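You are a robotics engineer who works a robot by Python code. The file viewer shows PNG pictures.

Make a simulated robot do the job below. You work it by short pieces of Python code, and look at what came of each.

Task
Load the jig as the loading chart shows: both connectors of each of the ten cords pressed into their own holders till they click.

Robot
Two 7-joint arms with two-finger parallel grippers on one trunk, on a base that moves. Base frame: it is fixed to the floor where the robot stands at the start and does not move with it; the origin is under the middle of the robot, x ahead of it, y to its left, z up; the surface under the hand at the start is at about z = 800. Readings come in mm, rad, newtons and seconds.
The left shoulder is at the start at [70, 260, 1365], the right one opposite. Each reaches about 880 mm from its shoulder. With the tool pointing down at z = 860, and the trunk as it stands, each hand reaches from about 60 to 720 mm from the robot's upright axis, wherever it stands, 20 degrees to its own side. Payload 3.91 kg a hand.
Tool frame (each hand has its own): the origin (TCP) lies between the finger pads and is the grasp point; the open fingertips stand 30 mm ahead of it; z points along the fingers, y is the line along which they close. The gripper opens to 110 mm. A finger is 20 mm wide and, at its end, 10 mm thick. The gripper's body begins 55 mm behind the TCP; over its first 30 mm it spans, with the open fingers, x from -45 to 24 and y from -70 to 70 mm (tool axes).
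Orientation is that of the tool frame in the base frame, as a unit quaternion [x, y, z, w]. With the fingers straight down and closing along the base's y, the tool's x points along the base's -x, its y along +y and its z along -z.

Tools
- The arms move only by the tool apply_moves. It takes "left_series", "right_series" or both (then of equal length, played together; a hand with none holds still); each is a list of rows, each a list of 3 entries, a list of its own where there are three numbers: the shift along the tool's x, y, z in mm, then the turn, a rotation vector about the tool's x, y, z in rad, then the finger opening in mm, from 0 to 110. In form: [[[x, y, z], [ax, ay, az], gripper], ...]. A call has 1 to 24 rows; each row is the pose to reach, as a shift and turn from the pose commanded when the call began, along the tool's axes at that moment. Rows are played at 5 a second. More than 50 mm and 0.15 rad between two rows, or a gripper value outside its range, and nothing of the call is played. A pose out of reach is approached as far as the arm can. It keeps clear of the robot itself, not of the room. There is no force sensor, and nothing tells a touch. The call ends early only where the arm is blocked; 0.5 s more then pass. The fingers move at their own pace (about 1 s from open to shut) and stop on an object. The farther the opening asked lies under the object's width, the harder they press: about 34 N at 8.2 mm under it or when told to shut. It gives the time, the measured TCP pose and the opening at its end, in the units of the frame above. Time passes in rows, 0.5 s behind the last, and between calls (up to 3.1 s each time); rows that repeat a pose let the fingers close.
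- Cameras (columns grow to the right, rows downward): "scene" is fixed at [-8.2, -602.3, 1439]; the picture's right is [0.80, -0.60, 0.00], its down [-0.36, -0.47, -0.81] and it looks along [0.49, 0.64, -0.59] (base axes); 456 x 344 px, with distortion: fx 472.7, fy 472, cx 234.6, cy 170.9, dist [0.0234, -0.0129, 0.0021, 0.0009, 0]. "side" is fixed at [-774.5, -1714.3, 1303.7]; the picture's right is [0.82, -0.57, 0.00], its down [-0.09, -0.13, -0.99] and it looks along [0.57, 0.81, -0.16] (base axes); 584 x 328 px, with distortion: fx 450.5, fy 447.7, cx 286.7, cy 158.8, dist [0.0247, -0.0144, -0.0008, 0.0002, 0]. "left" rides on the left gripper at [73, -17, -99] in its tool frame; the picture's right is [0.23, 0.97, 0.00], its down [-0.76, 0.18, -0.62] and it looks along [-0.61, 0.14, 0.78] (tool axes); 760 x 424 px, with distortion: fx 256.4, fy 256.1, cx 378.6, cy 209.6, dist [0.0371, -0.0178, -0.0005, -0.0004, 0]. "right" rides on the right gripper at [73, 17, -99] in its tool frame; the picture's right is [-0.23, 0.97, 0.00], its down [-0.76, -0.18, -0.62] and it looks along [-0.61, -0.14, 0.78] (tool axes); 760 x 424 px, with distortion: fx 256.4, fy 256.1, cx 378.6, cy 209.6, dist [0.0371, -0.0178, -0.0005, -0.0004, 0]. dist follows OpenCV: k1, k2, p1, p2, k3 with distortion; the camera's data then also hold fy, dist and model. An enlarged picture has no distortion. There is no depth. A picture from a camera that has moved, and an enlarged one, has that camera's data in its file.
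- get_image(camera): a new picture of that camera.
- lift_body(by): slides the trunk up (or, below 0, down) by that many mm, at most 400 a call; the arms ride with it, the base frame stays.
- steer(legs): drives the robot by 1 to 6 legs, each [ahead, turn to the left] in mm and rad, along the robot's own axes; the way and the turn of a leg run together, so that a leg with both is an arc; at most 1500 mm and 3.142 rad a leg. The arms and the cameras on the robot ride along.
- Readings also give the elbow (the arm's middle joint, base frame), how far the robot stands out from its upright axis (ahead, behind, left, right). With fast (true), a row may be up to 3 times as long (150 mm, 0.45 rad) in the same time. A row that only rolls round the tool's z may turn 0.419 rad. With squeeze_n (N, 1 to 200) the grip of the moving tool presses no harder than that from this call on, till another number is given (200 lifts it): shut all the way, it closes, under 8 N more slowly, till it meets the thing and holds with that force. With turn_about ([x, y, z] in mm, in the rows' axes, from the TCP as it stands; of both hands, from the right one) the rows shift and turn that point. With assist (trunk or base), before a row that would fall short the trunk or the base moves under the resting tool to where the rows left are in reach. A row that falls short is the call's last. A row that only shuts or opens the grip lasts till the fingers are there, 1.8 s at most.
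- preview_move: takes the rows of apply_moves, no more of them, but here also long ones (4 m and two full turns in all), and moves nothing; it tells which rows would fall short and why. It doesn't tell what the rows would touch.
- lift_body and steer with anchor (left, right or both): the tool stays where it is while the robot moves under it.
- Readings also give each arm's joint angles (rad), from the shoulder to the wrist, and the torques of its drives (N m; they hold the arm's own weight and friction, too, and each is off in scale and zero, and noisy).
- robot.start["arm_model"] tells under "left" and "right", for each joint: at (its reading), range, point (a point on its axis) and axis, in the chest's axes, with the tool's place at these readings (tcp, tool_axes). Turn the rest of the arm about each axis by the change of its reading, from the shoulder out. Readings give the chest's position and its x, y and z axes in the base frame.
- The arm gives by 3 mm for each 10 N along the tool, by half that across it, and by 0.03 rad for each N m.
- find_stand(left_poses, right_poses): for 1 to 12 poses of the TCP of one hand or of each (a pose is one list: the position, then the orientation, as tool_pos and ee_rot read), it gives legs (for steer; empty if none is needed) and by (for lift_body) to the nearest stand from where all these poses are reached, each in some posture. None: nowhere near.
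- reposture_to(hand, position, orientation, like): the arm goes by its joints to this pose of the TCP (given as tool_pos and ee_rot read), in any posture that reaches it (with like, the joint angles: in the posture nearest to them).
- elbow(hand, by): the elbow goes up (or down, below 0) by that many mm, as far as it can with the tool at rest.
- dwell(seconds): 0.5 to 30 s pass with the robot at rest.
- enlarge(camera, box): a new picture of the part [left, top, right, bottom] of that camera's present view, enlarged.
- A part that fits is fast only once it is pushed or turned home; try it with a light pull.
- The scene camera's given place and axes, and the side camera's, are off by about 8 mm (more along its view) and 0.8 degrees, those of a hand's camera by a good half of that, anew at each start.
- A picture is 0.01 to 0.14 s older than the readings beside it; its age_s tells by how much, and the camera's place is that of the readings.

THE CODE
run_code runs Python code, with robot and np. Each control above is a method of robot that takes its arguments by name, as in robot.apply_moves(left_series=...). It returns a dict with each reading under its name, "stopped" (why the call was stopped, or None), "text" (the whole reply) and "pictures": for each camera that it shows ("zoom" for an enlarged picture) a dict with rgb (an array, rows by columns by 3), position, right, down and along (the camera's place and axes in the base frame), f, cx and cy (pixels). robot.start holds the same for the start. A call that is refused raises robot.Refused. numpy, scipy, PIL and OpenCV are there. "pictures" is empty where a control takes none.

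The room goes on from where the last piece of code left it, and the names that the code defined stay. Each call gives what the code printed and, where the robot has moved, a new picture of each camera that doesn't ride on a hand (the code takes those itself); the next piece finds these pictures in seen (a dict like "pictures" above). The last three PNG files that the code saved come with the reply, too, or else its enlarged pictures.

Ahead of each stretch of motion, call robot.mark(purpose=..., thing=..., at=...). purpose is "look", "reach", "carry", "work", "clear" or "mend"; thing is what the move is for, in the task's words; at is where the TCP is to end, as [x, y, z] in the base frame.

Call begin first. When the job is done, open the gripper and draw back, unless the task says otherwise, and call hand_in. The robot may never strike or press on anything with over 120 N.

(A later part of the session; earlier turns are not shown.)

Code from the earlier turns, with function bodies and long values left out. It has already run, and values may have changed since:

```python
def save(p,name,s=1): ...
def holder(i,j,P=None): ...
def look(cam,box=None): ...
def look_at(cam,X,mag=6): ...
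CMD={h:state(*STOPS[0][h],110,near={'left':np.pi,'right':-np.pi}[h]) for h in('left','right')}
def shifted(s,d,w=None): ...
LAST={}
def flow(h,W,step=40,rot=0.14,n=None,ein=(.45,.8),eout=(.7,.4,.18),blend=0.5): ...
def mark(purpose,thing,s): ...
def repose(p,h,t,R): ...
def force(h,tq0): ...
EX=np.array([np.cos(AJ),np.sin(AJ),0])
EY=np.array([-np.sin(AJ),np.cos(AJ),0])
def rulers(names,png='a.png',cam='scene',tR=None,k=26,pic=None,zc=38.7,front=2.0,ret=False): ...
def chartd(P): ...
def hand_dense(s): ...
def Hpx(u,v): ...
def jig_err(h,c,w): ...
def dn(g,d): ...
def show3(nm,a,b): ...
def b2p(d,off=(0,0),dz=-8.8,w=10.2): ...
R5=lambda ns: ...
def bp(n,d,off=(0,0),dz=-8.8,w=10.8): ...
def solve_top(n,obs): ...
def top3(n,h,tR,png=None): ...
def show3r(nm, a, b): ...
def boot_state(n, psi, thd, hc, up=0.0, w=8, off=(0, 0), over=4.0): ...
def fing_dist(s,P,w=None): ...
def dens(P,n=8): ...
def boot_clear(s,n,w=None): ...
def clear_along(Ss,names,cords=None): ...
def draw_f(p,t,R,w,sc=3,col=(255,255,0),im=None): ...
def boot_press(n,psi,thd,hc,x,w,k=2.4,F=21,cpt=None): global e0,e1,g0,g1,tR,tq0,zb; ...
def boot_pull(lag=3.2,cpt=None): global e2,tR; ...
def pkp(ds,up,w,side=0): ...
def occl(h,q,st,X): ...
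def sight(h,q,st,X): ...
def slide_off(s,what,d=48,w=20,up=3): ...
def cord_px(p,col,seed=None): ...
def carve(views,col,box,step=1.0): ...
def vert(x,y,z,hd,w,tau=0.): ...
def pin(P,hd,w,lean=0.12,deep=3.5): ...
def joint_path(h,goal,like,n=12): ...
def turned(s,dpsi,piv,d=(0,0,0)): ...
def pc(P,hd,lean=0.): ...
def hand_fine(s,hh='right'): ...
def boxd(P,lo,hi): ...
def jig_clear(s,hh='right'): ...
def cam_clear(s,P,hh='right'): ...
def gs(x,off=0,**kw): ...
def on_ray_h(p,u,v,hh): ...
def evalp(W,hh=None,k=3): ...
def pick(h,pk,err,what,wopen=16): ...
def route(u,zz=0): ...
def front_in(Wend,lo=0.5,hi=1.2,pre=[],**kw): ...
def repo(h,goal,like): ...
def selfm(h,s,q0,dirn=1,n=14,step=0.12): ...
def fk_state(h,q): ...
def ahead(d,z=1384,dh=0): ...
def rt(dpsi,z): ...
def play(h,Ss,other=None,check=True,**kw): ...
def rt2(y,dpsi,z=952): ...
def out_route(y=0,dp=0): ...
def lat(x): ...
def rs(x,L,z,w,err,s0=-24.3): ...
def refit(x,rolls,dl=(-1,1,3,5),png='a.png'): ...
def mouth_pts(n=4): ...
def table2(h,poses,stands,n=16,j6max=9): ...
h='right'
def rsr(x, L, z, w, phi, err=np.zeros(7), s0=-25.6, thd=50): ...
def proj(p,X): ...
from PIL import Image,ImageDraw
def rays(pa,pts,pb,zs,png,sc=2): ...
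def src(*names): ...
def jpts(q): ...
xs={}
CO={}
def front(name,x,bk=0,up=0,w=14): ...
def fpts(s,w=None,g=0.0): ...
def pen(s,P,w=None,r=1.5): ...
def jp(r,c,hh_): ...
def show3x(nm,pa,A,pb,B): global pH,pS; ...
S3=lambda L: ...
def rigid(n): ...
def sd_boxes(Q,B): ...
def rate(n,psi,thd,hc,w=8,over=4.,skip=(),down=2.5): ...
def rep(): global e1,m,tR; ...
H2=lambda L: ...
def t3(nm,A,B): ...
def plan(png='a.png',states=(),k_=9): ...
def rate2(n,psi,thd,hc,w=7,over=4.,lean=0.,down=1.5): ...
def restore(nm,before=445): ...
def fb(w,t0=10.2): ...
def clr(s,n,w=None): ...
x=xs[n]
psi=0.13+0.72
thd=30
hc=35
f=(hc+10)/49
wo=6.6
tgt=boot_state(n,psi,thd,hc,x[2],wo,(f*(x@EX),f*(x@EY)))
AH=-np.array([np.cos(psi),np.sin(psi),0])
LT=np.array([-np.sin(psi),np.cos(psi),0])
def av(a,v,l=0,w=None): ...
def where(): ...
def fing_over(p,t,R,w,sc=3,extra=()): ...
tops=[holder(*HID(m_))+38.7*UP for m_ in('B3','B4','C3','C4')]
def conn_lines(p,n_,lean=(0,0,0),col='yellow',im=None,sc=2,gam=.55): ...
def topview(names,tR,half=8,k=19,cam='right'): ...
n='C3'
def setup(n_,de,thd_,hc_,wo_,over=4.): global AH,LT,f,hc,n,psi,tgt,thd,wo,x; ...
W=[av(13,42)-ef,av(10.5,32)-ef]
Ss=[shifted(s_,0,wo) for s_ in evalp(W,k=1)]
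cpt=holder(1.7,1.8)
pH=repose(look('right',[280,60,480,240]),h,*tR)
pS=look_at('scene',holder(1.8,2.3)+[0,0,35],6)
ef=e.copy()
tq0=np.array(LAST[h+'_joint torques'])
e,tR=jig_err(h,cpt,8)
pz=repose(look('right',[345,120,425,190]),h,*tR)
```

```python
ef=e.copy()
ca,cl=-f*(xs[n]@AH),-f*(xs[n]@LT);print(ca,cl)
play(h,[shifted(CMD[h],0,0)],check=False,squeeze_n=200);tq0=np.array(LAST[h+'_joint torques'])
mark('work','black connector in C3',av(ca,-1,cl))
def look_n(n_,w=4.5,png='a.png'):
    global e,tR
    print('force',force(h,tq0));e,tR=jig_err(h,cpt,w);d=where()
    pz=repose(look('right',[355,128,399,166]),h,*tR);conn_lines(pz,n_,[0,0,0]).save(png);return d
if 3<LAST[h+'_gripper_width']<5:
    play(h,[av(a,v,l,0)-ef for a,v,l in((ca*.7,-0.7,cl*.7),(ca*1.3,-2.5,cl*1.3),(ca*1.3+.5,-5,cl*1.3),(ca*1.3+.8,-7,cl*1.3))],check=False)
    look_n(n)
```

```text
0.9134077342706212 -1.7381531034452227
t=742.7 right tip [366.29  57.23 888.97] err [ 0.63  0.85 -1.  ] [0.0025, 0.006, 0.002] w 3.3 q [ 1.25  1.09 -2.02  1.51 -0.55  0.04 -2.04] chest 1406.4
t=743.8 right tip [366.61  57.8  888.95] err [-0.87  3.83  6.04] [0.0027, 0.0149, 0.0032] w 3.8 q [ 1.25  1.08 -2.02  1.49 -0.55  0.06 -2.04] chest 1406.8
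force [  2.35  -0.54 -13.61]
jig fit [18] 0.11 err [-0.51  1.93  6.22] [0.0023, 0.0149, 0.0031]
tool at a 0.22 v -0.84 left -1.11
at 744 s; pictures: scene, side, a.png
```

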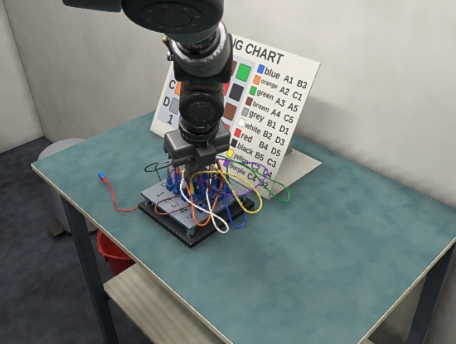

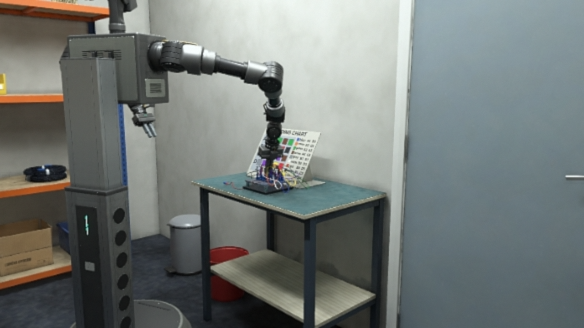

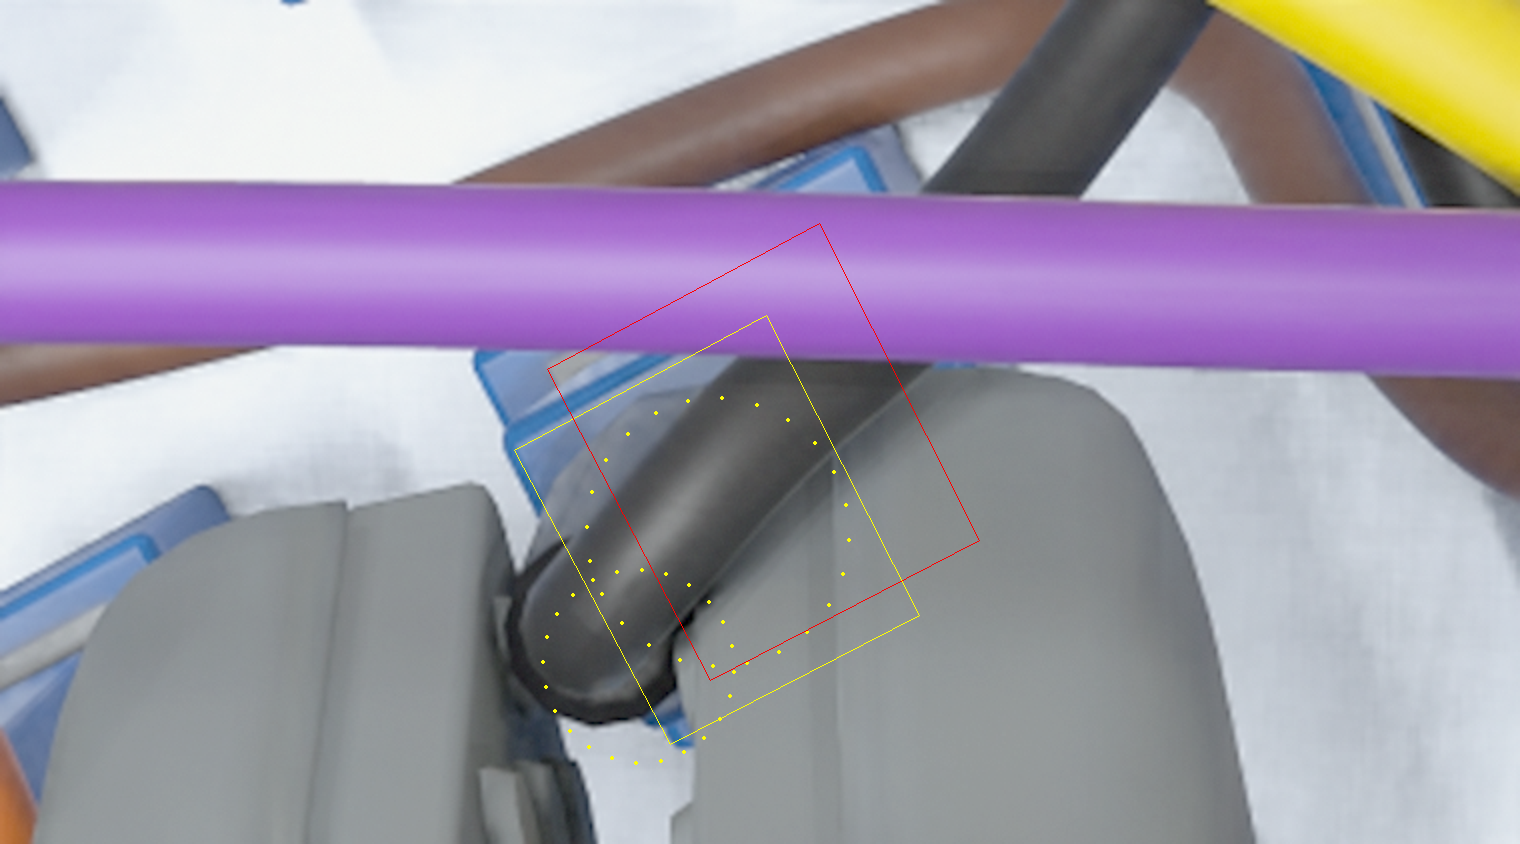

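```python
a0,l0=ca*1.3+.8,cl*1.3
play(h,[av(a,v,l,0)-ef for a,v,l in((a0+.8,-8.5,l0-.5),(a0+1.4,-10.5,l0-.8),(a0+1.6,-12,l0-.8),(a0+1.7,-12.4,l0-.8))],check=False)
d_p=look_n(n)
```

```text
t=744.8 right tip [366.52  56.47 887.54] err [-1.51  4.29 10.03] [0.0031, 0.0218, 0.0021] w 3.8 q [ 1.24  1.08 -2.02  1.48 -0.53  0.06 -2.04] chest 1407.2
force [  3.14  -0.85 -22.81]
jig fit [24] 0.19 err [-0.74  3.02 10.81] [0.0033, 0.0216, 0.0022]
tool at a 0.87 v -1.65 left -1.53
at 745 s; pictures: scene, side, a.png
```

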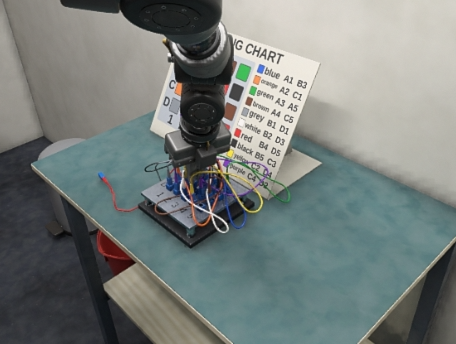

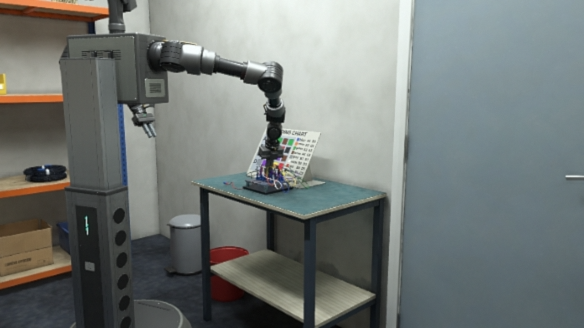

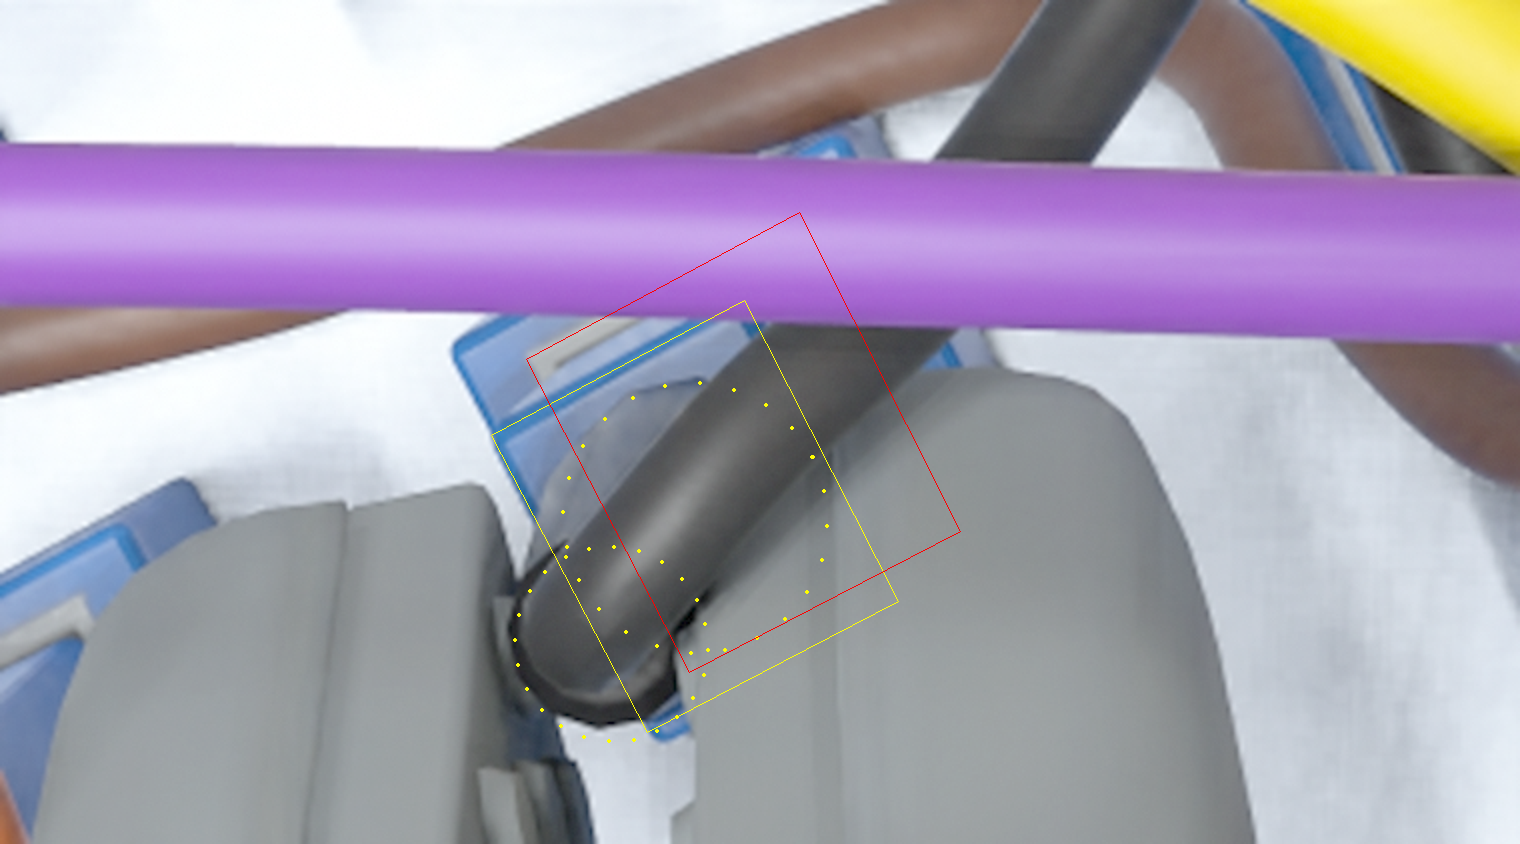

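```python
play(h,[av(a,v,l,0)-ef for a,v,l in((2.8,-8,-2.8),(1.6,-3,-2.3),(1.0,0.3,-2.0),(0.8,1.9,-2.0),(0.8,1.9,-2.0))],check=False)
d_u=look_n(n)
```

```text
t=745.9 right tip [368.17  55.9  887.75] err [ 0.78  0.72 -4.06] [0.0024, 0.0004, 0.0069] w 3.4 q [ 1.25  1.08 -2.02  1.5  -0.56  0.04 -2.03] chest 1407.1
force [ 0.37 -1.65 10.93]
jig fit [15] 0.27 err [-0.17  0.15 -3.32] [0.0023, 0.0004, 0.007]
tool at a 0.75 v -1.48 left -1.44
at 746 s; pictures: scene, side, a.png
```

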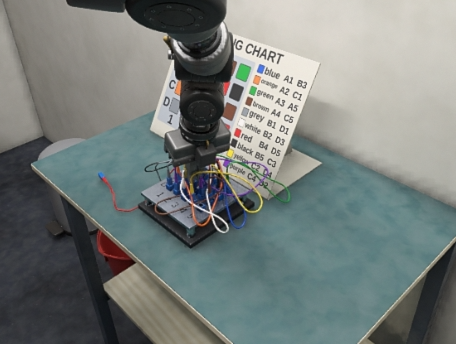

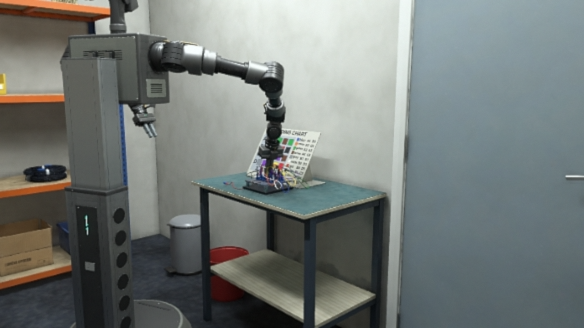

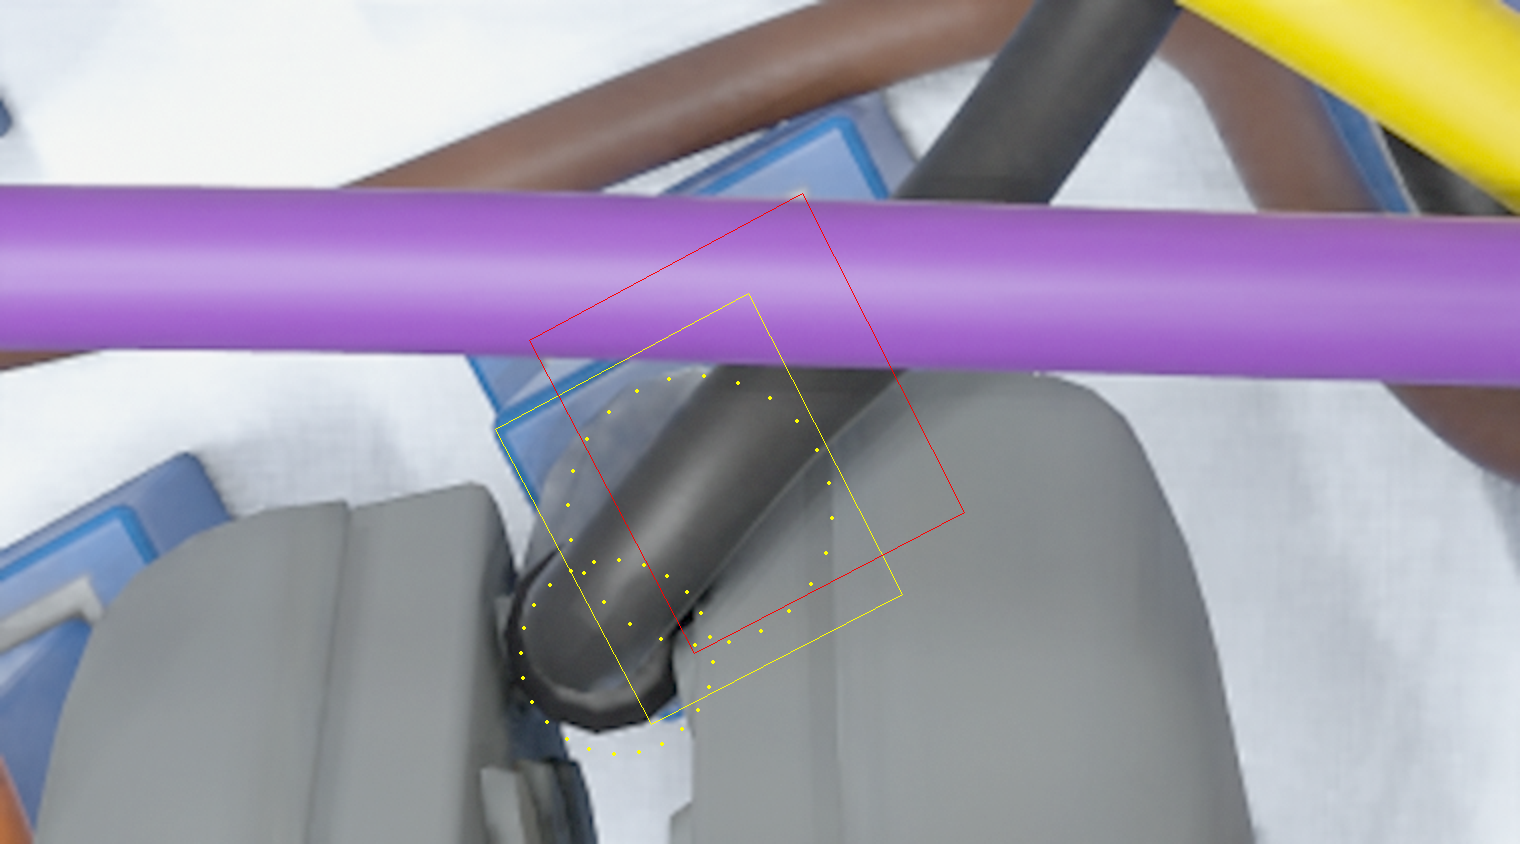

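```python
mark('clear','black connector in C3',av(14,40))
s=av(0.9,-1.2,-2.0,0)-ef
play(h,[s,s],check=False,squeeze_n=1)
play(h,[av(a,v,l,0)-ef for a,v,l in((1.5,0,-1.9),(2.5,2.8,-1.8),(4.5,8.5,-1.7),(7.8,18,-1.5),(11.5,30,-1),(13.5,38,0),(14,41,0))],check=False)
e,tR=jig_err(h,cpt,1);where();CH=tR[0]+tR[1]@[73,17,-99]
N=['C3','B3','C4','B5','D3']
rulers(N+['B4','B2','C2','D4','C5'],'a.png')
Image.fromarray(topview(N,tR)).save('b.png');rulers(N+['B4','B2','C2','D4','C5'],'c.png',cam='side')
```

```text
t=747.0 right tip [367.17  57.34 889.  ] err [-0.2   2.26  0.29] [0.0034, 0.0045, 0.0056] w 4.6 q [ 1.25  1.08 -2.01  1.49 -0.56  0.04 -2.03] chest 1405.4
t=748.7 right tip [363.34  44.59 930.86] err [-0.21  2.19 -0.05] [-0.0057, 0.0004, 0.0076] w 0.1 q [ 1.38  1.17 -2.05  1.61 -0.65  0.03 -2.01] chest 1405.0
jig fit [56] 0.17 err [ 0.25 -0.23 -0.49] [-0.0056, 0.0005, 0.0074]
tool at a 14.27 v 40.45 left 0.09
at 749 s; pictures: scene, side, a.png, b.png, c.png
```

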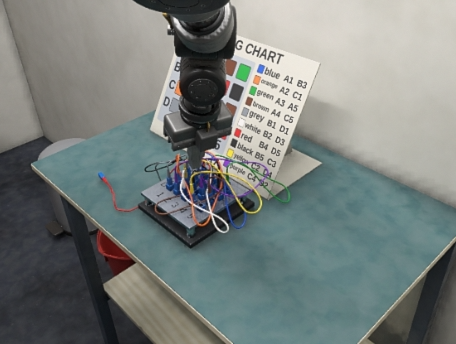

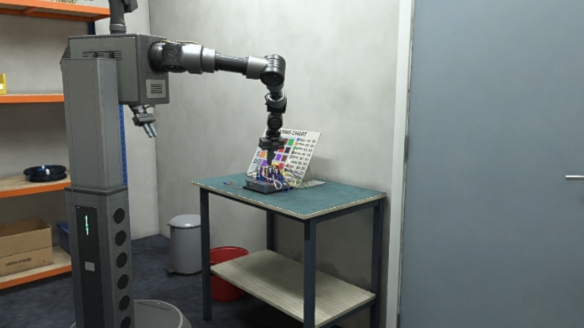

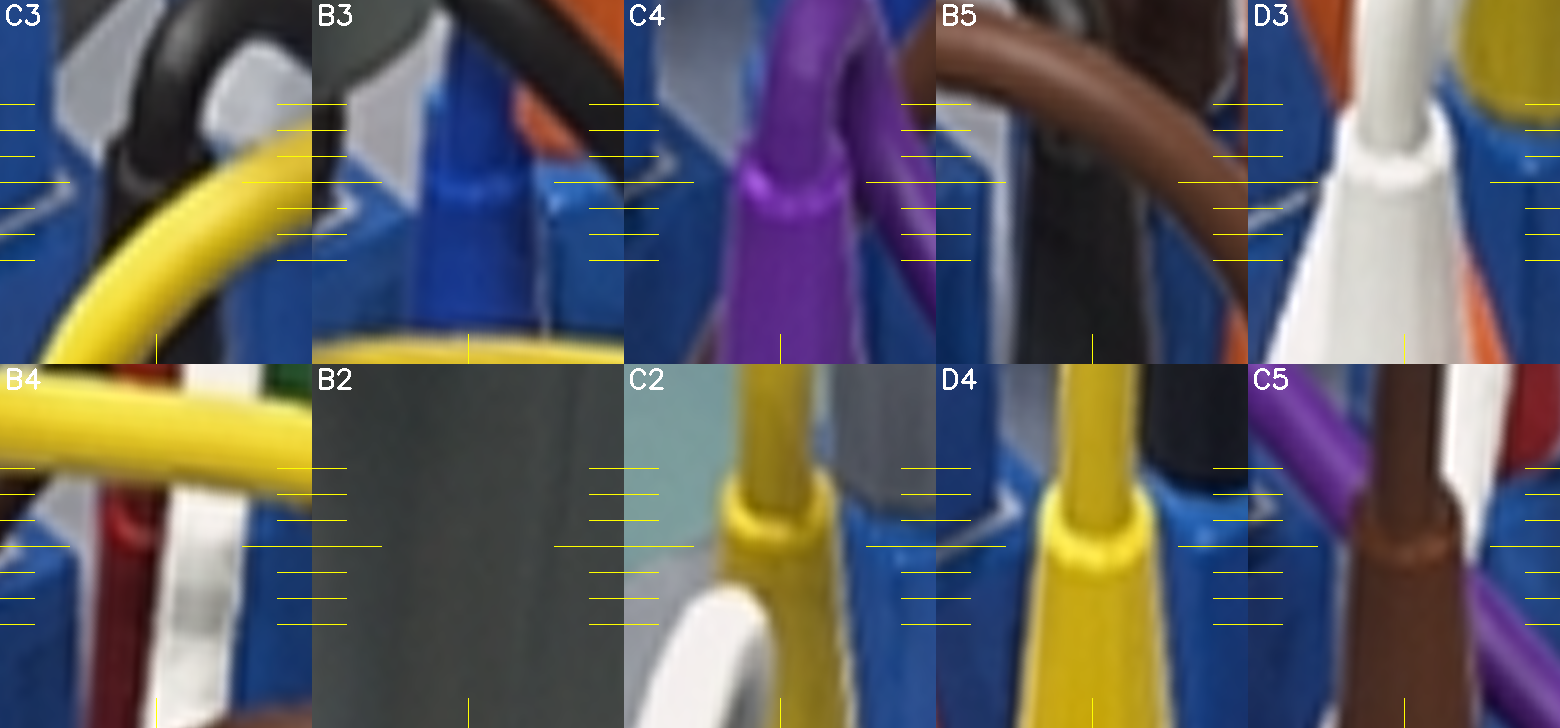

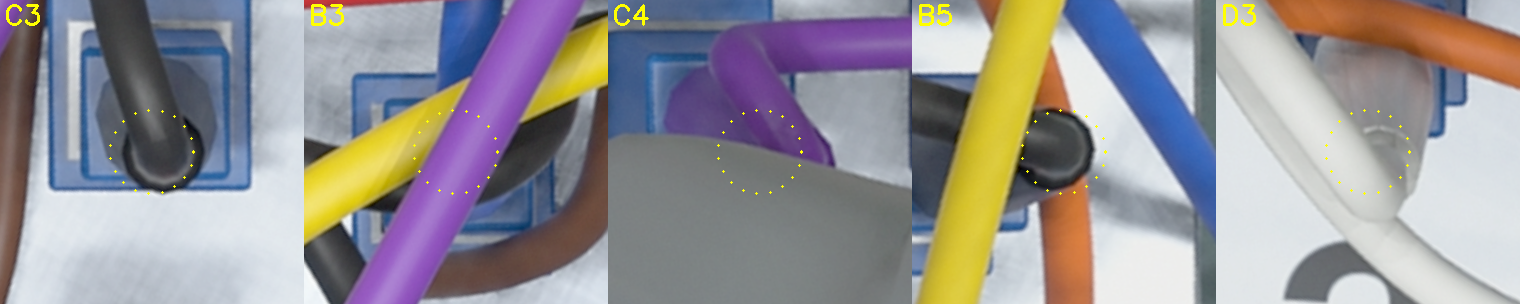

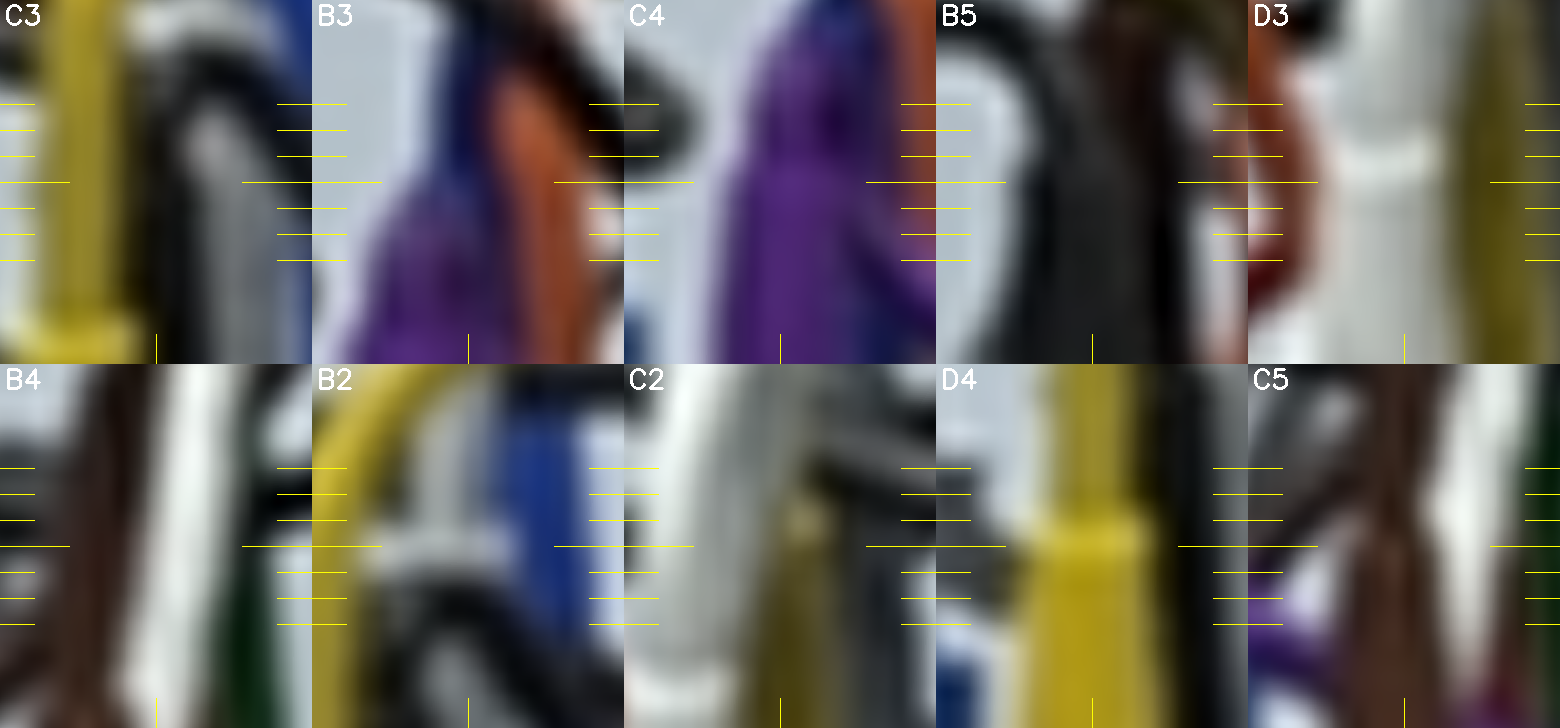

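```python
xs['D3']=np.r_[(-0.55*EX-0.4*EY)[:2],0.6]
for de,th in((1.15,15),(1.3,15),(1.3,12),(1.45,15)):
    setup('D3',de,th,34.5,8.3);print(de,th,[clr(av(a,v),n) for a,v in((6,18),(3,9),(0,0),(0.5,-1.5))])
setup('D3',1.25,15,34.5,8.3)
W=[av(11,38)-ef,av(8.3,28)-ef]
Ss=[shifted(s_,0,wo) for s_ in evalp(W,k=0)];print(np.round(Ss,2));print([round(min(pen(s_,CO[k],w=15) for k in CO),1) for s_ in Ss])
```

```text
1.15 15 [({}, {}), ({'D4': 1.6}, {}), ({'D4': 1.9}, {}), ({'D4': 1.0}, {'yD4': -0.6})]
1.3 15 [({}, {}), ({'D4': 2.6}, {}), ({'D4': 3.0}, {'white': -0.3}), ({'D4': 2.2}, {})]
1.3 12 [({}, {}), ({'D4': 2.9}, {}), ({'D4': 3.4}, {'white': -0.7}), ({'D4': 2.6}, {'white': -0.2})]
1.45 15 [({}, {}), ({'D4': 3.4}, {'white': -0.3}), ({'D4': 3.9}, {'white': -0.8}), ({'D4': 3.0}, {'white': -0.1})]
5 ok q3 max -2.05 j5 min -0.68 j6 min -0.07 j2 min 1.16 end [ 1.36  1.16 -2.05  1.69 -0.66 -0.07 -1.92]
dq [0.01 0.01 0.   0.04 0.02 0.04 0.04] chart 166 jig [[142, 96, 191], [203, 153, 252]]
[[358.22  42.   930.73   1.42   0.3   -0.     8.3 ]
 [348.76  41.44 929.86   1.4    0.27  -0.     8.3 ]
 [341.21  41.63 926.74   1.38   0.26  -0.     8.3 ]
 [340.88  42.78 922.21   1.38   0.25  -0.     8.3 ]
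 [340.98  43.33 920.14   1.38   0.25  -0.     8.3 ]]
[np.float64(7.3), np.float64(5.3), np.float64(3.5), np.float64(1.2), np.float64(1.2)]
at 749 s; pictures: scene, side
```

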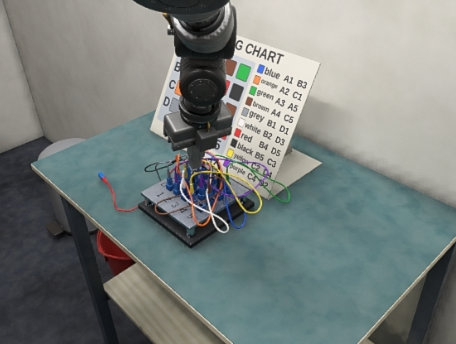

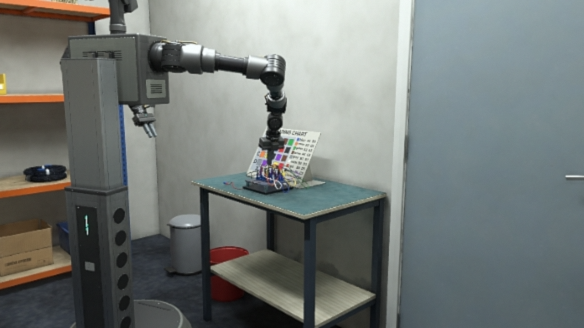

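```python
setup('D3',1.33,12,34.5,8.3);ef=e.copy();ef[2]=0
W=[av(9,40)-ef,av(6.3,29)-ef]
Ss=[shifted(s_,0,wo) for s_ in flow(h,W)]
mark('mend','white connector in D3',tgt)
play(h,Ss,squeeze_n=200)
cpt=holder(2.3,1.5)
e,tR=jig_err(h,cpt,8);where();CH=tR[0]+tR[1]@[73,17,-99]
pH=repose(look('right',[310,100,470,220]),h,*tR);fing_over(pH,*tR,8,sc=2).save('a.png')
pS=look_at('scene',holder(2.8,2.3)+[0,0,40],7);fing_over(pS,*tR,8,sc=2).save('b.png')
Image.fromarray(topview(['D3','C4','D4','B3','B5'],tR)).save('c.png')
```

```text
t=750.0 right tip [341.97  45.42 919.61] err [-0.44  0.14 -1.87] [-0.0006, 0.0079, 0.0072] w 8.1 q [ 1.38  1.13 -2.06  1.67 -0.72 -0.06 -1.98] chest 1405.0
jig fit [48] 0.17 err [ 0.11 -0.44 -0.52] [-0.0003, 0.0082, 0.0069]
tool at a 6.52 v 28.48 left 0.12
at 750 s; pictures: scene, side, a.png, b.png, c.png
```

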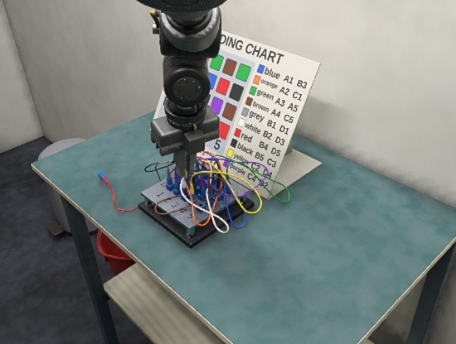

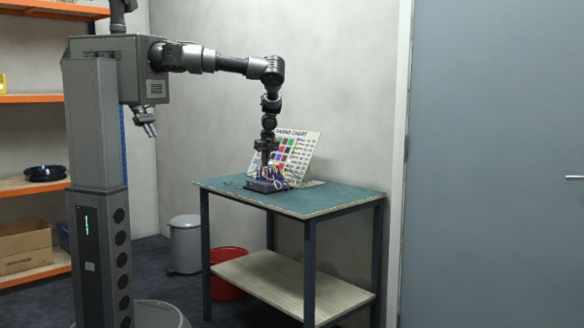

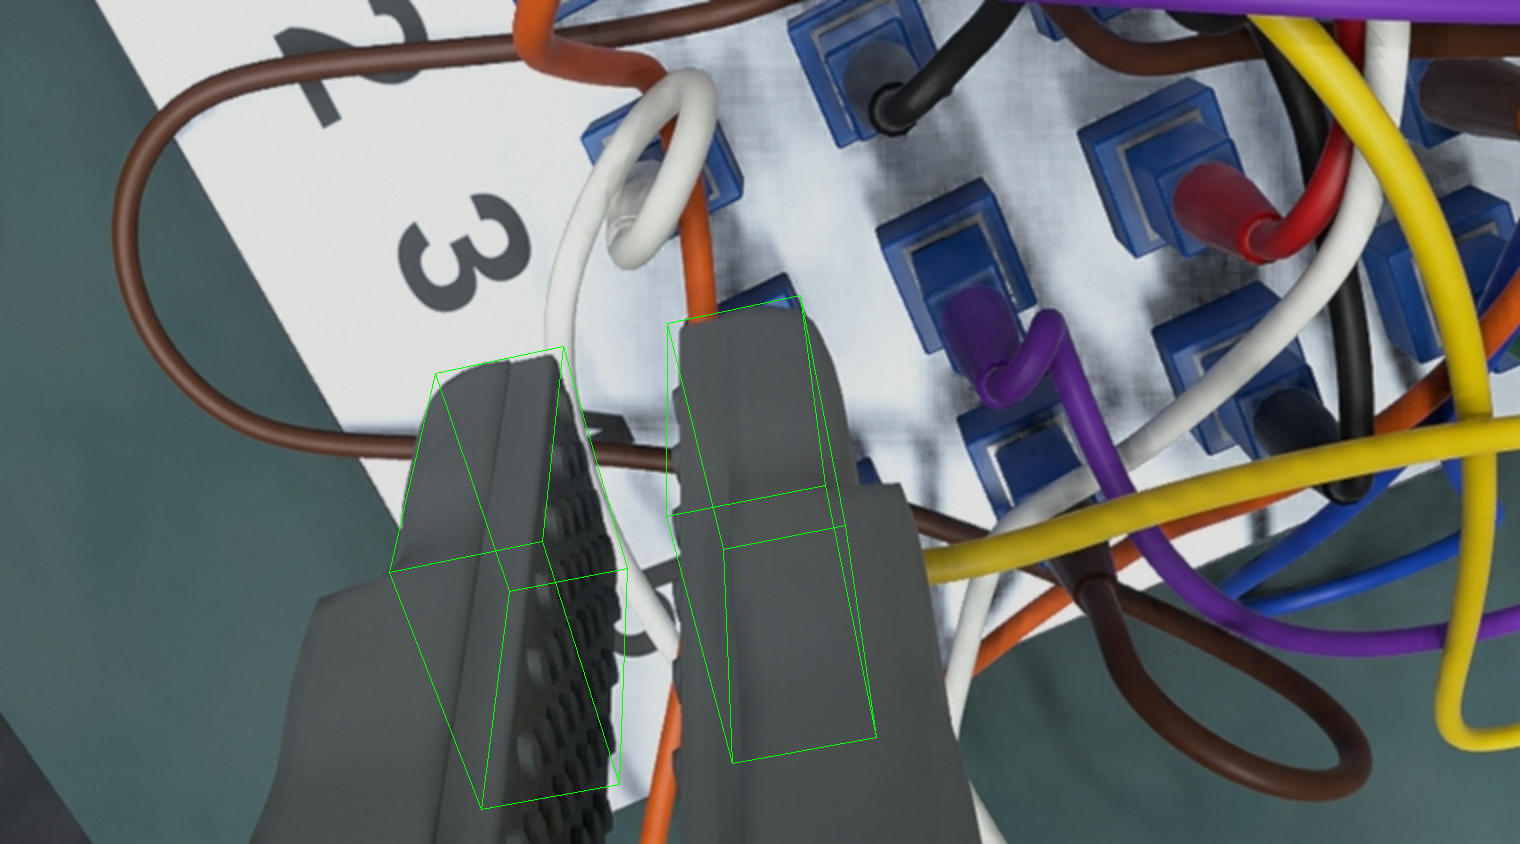

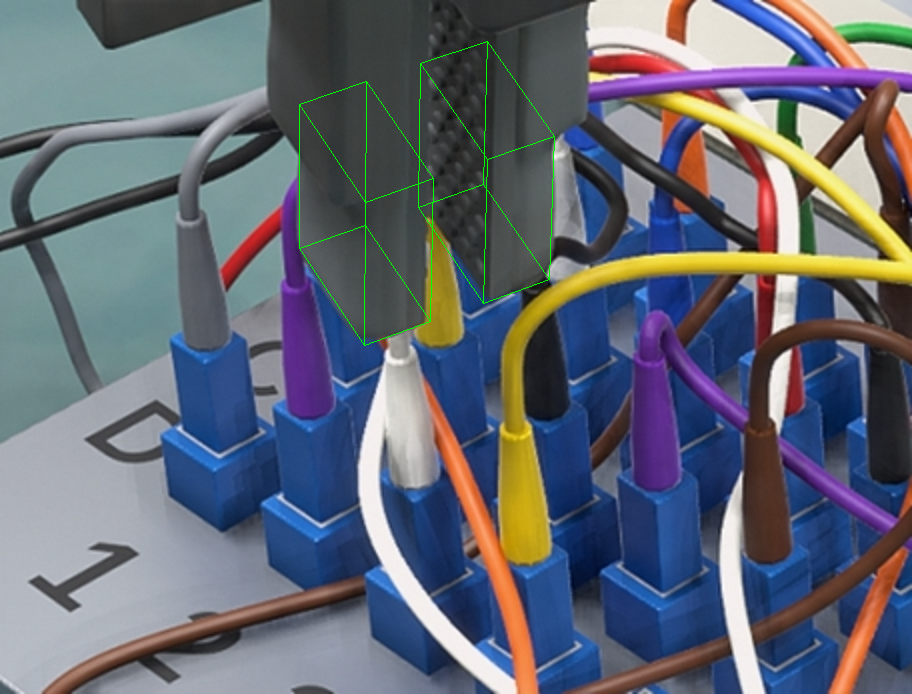

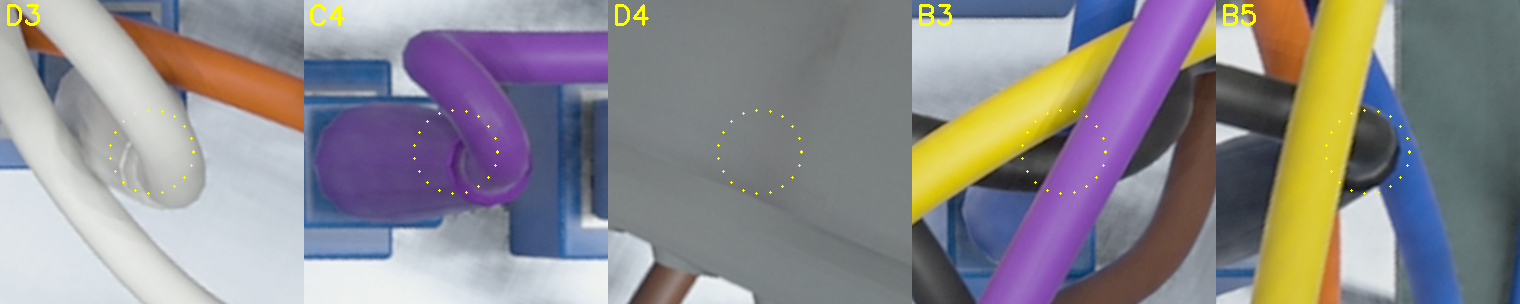

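```python
ef=e.copy();ef[2]=0.0
tq0=np.array(LAST[h+'_joint torques'])
play(h,[av(a,v)-ef for a,v in((5.4,24.5),(4.0,17),(2.6,10),(1.4,4.5),(0.4,1.2),(0,0))],check=False);print('force',force(h,tq0))
e,tR=jig_err(h,cpt,8);where()
pz=repose(look('right',[345,120,425,190]),h,*tR);conn_lines(pz,'D3',xs['D3'],'red',im=fing_over(pz,*tR,7.8,sc=2)).save('a.png')
fing_over(look_at('scene',holder(2.8,2.3)+[0,0,30],7),*tR,7.8,sc=2).save('b.png')
```

```text
t=751.5 right tip [344.61  52.3  891.75] err [ 1.35  0.55 -0.73] [0.0007, 0.004, 0.0083] w 8.1 q [ 1.31  1.07 -2.06  1.59 -0.67 -0.06 -1.98] chest 1405.0
force [-0.75 -0.57  1.43]
jig fit [37] 0.19 err [-0.23  0.12 -1.13] [0.0005, 0.0042, 0.0089]
tool at a -0.52 v -1.13 left 0.40
at 752 s; pictures: scene, side, a.png, b.png
```

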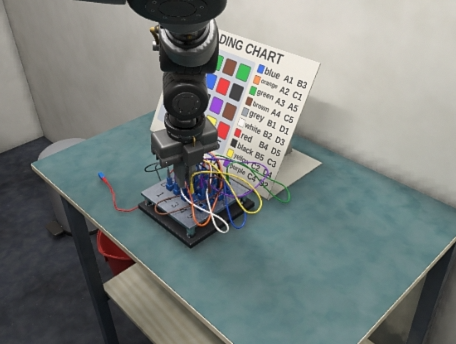

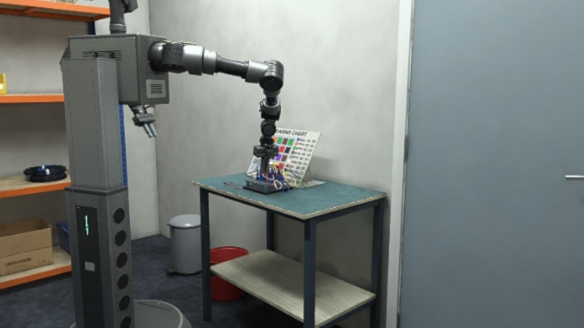

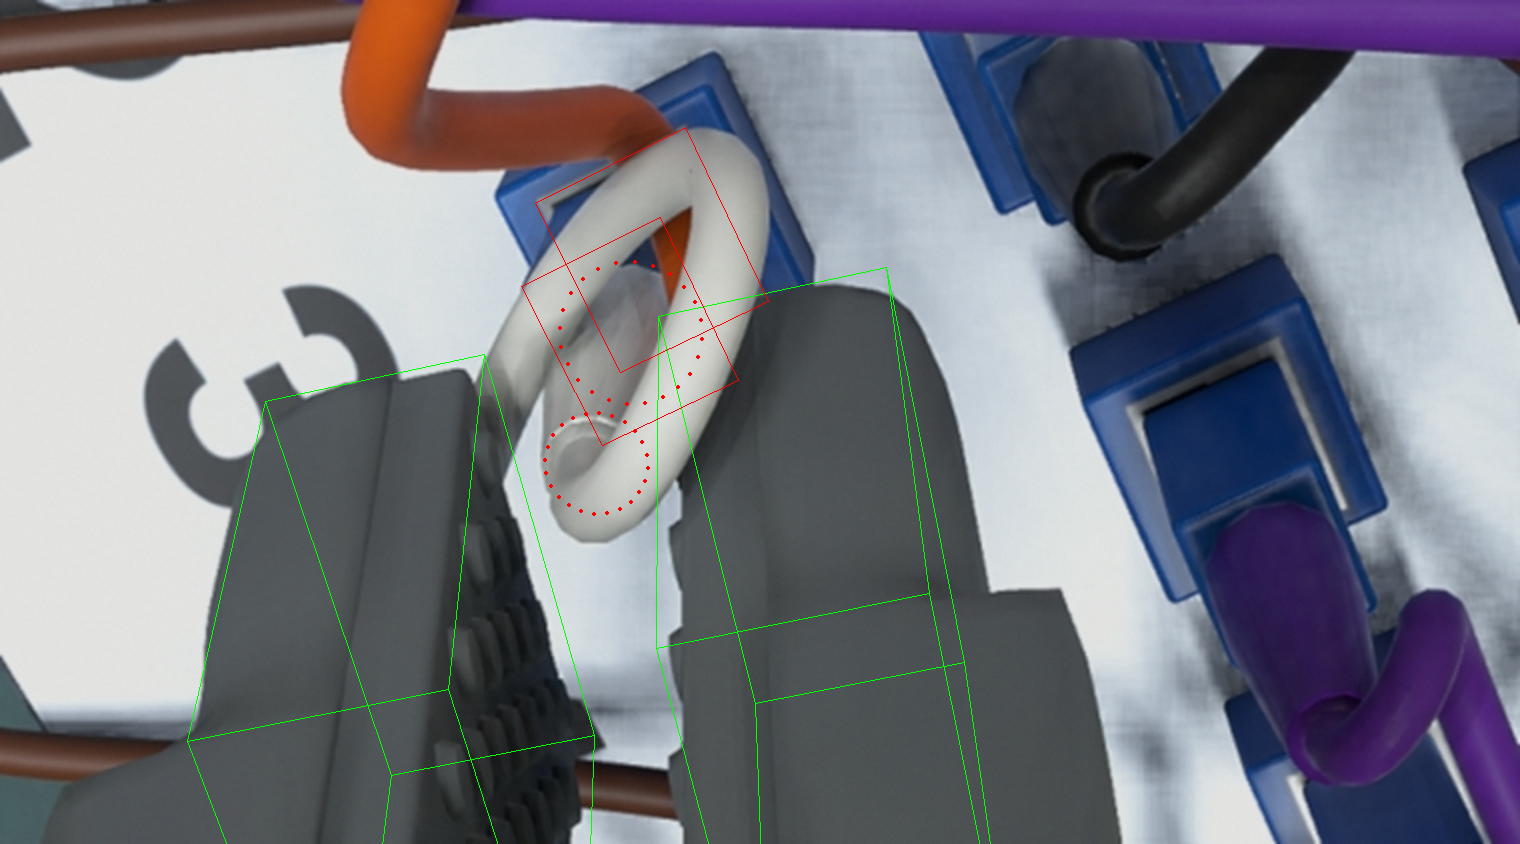

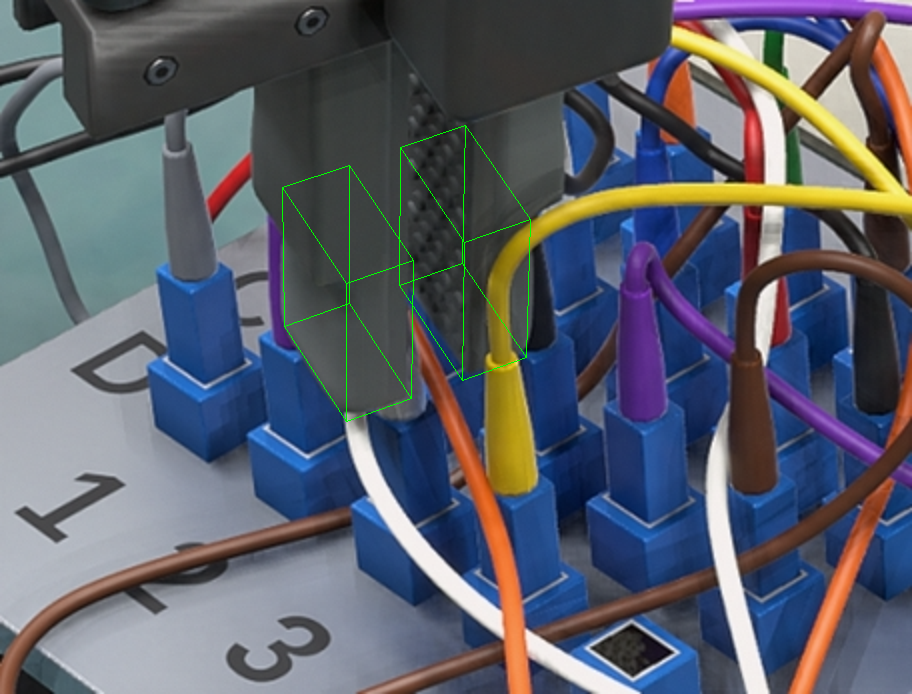

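```python
ca,cl=-f*(xs[n]@AH),-f*(xs[n]@LT);print(ca,cl)
play(h,[shifted(CMD[h],0,0)],check=False,squeeze_n=200);tq0=np.array(LAST[h+'_joint torques'])
mark('work','white connector in D3',av(ca,-2,cl))
a0,l0=ca,(cl-0.4)*1.5
if 3<LAST[h+'_gripper_width']<5:
    play(h,[av(a,v,l,0)-ef for a,v,l in((a0*.7,-0.8,l0*.7),(a0+.3,-3,l0),(a0+.8,-6,l0),(a0+1.3,-9,l0),(a0+1.6,-11,l0),(a0+1.7,-11.6,l0))],check=False)
    d_p=look_n(n)
```

```text
-0.47170931334122024 -0.3986753849511697
t=752.1 right tip [344.92  52.19 892.25] err [ 1.66  0.44 -0.23] [0.0001, 0.0039, 0.0081] w 3.5 q [ 1.31  1.07 -2.06  1.59 -0.67 -0.06 -1.98] chest 1405.0
t=753.4 right tip [345.43  54.43 890.41] err [1.12 4.04 9.53] [0.0007, 0.0152, 0.0058] w 3.5 q [ 1.3   1.06 -2.06  1.58 -0.65 -0.04 -1.99] chest 1402.9
force [  0.51  -0.38 -18.48]
jig fit [32] 0.24 err [0.05 2.29 9.78] [0.0016, 0.0153, 0.0059]
tool at a -1.48 v -1.82 left -0.83
at 753 s; pictures: scene, side, a.png
```

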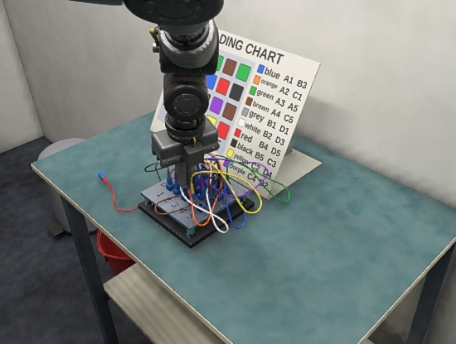

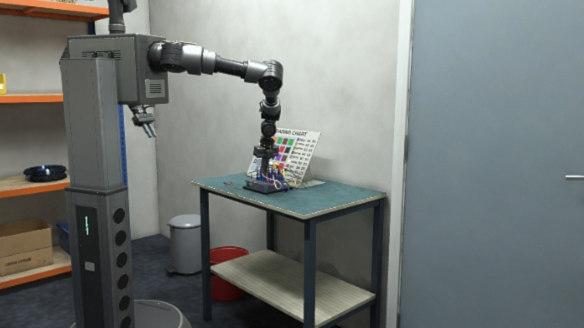

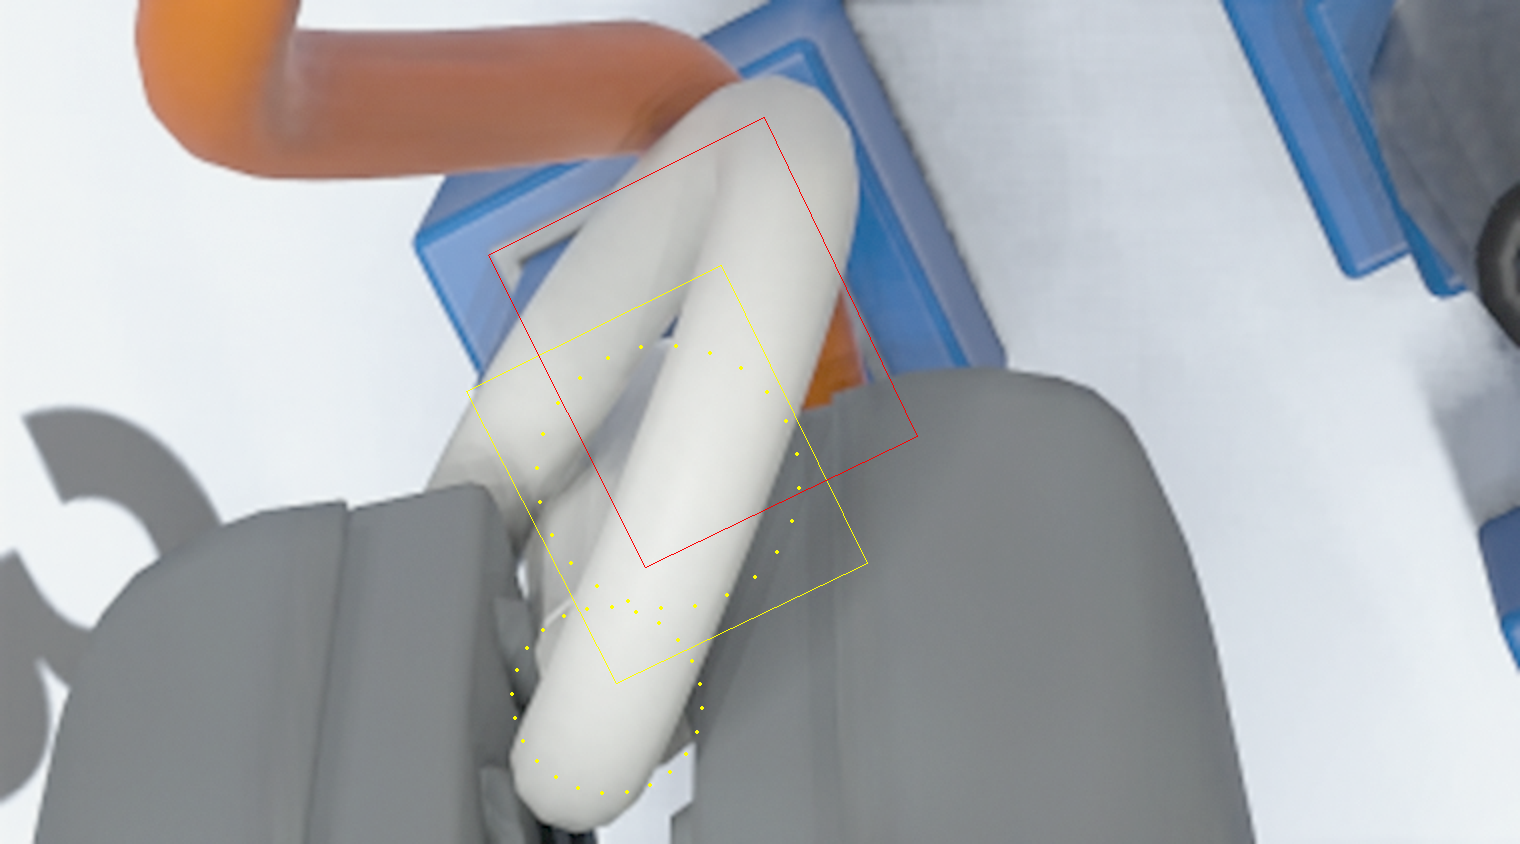

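```python
play(h,[av(a,v,l,0)-ef for a,v,l in((a0+2.1,-12.8,l0+.2),(a0+2.4,-13.7,l0+.3),(a0+2.4,-13.7,l0+.3))],check=False)
d_p=look_n(n,png='b.png');vb=d_p[2]
play(h,[av(a,v,l,0)-ef for a,v,l in((a0+1.5,-9,l0+.3),(a0+.2,vb-1.5,-.7),(-0.8,vb+1.8,-.6),(-1.0,vb+3.6,-.6),(-1.0,vb+3.6,-.6))],check=False)
d_u=look_n(n)
```

```text
t=754.1 right tip [344.71  53.75 889.98] err [ 0.77  4.01 11.2 ] [0.0009, 0.0203, 0.0052] w 3.6 q [ 1.3   1.07 -2.05  1.57 -0.65 -0.04 -2.  ] chest 1402.7
force [  0.95  -1.95 -19.73]
jig fit [31] 0.17 err [ 0.25  2.93 11.37] [0.0017, 0.0204, 0.0056]
tool at a -1.44 v -2.33 left -0.66
t=755.2 right tip [343.46  53.16 890.08] err [-0.51  0.48 -3.66] [0.0013, 0.0021, 0.0108] w 3.5 q [ 1.31  1.07 -2.05  1.59 -0.67 -0.06 -1.98] chest 1403.1
force [-0.57 -2.57 13.38]
jig fit [43] 0.2 err [ 0.05 -0.58 -3.45] [0.0014, 0.0022, 0.0109]
tool at a -0.85 v -2.18 left -0.56
at 755 s; pictures: scene, side, b.png, a.png
```

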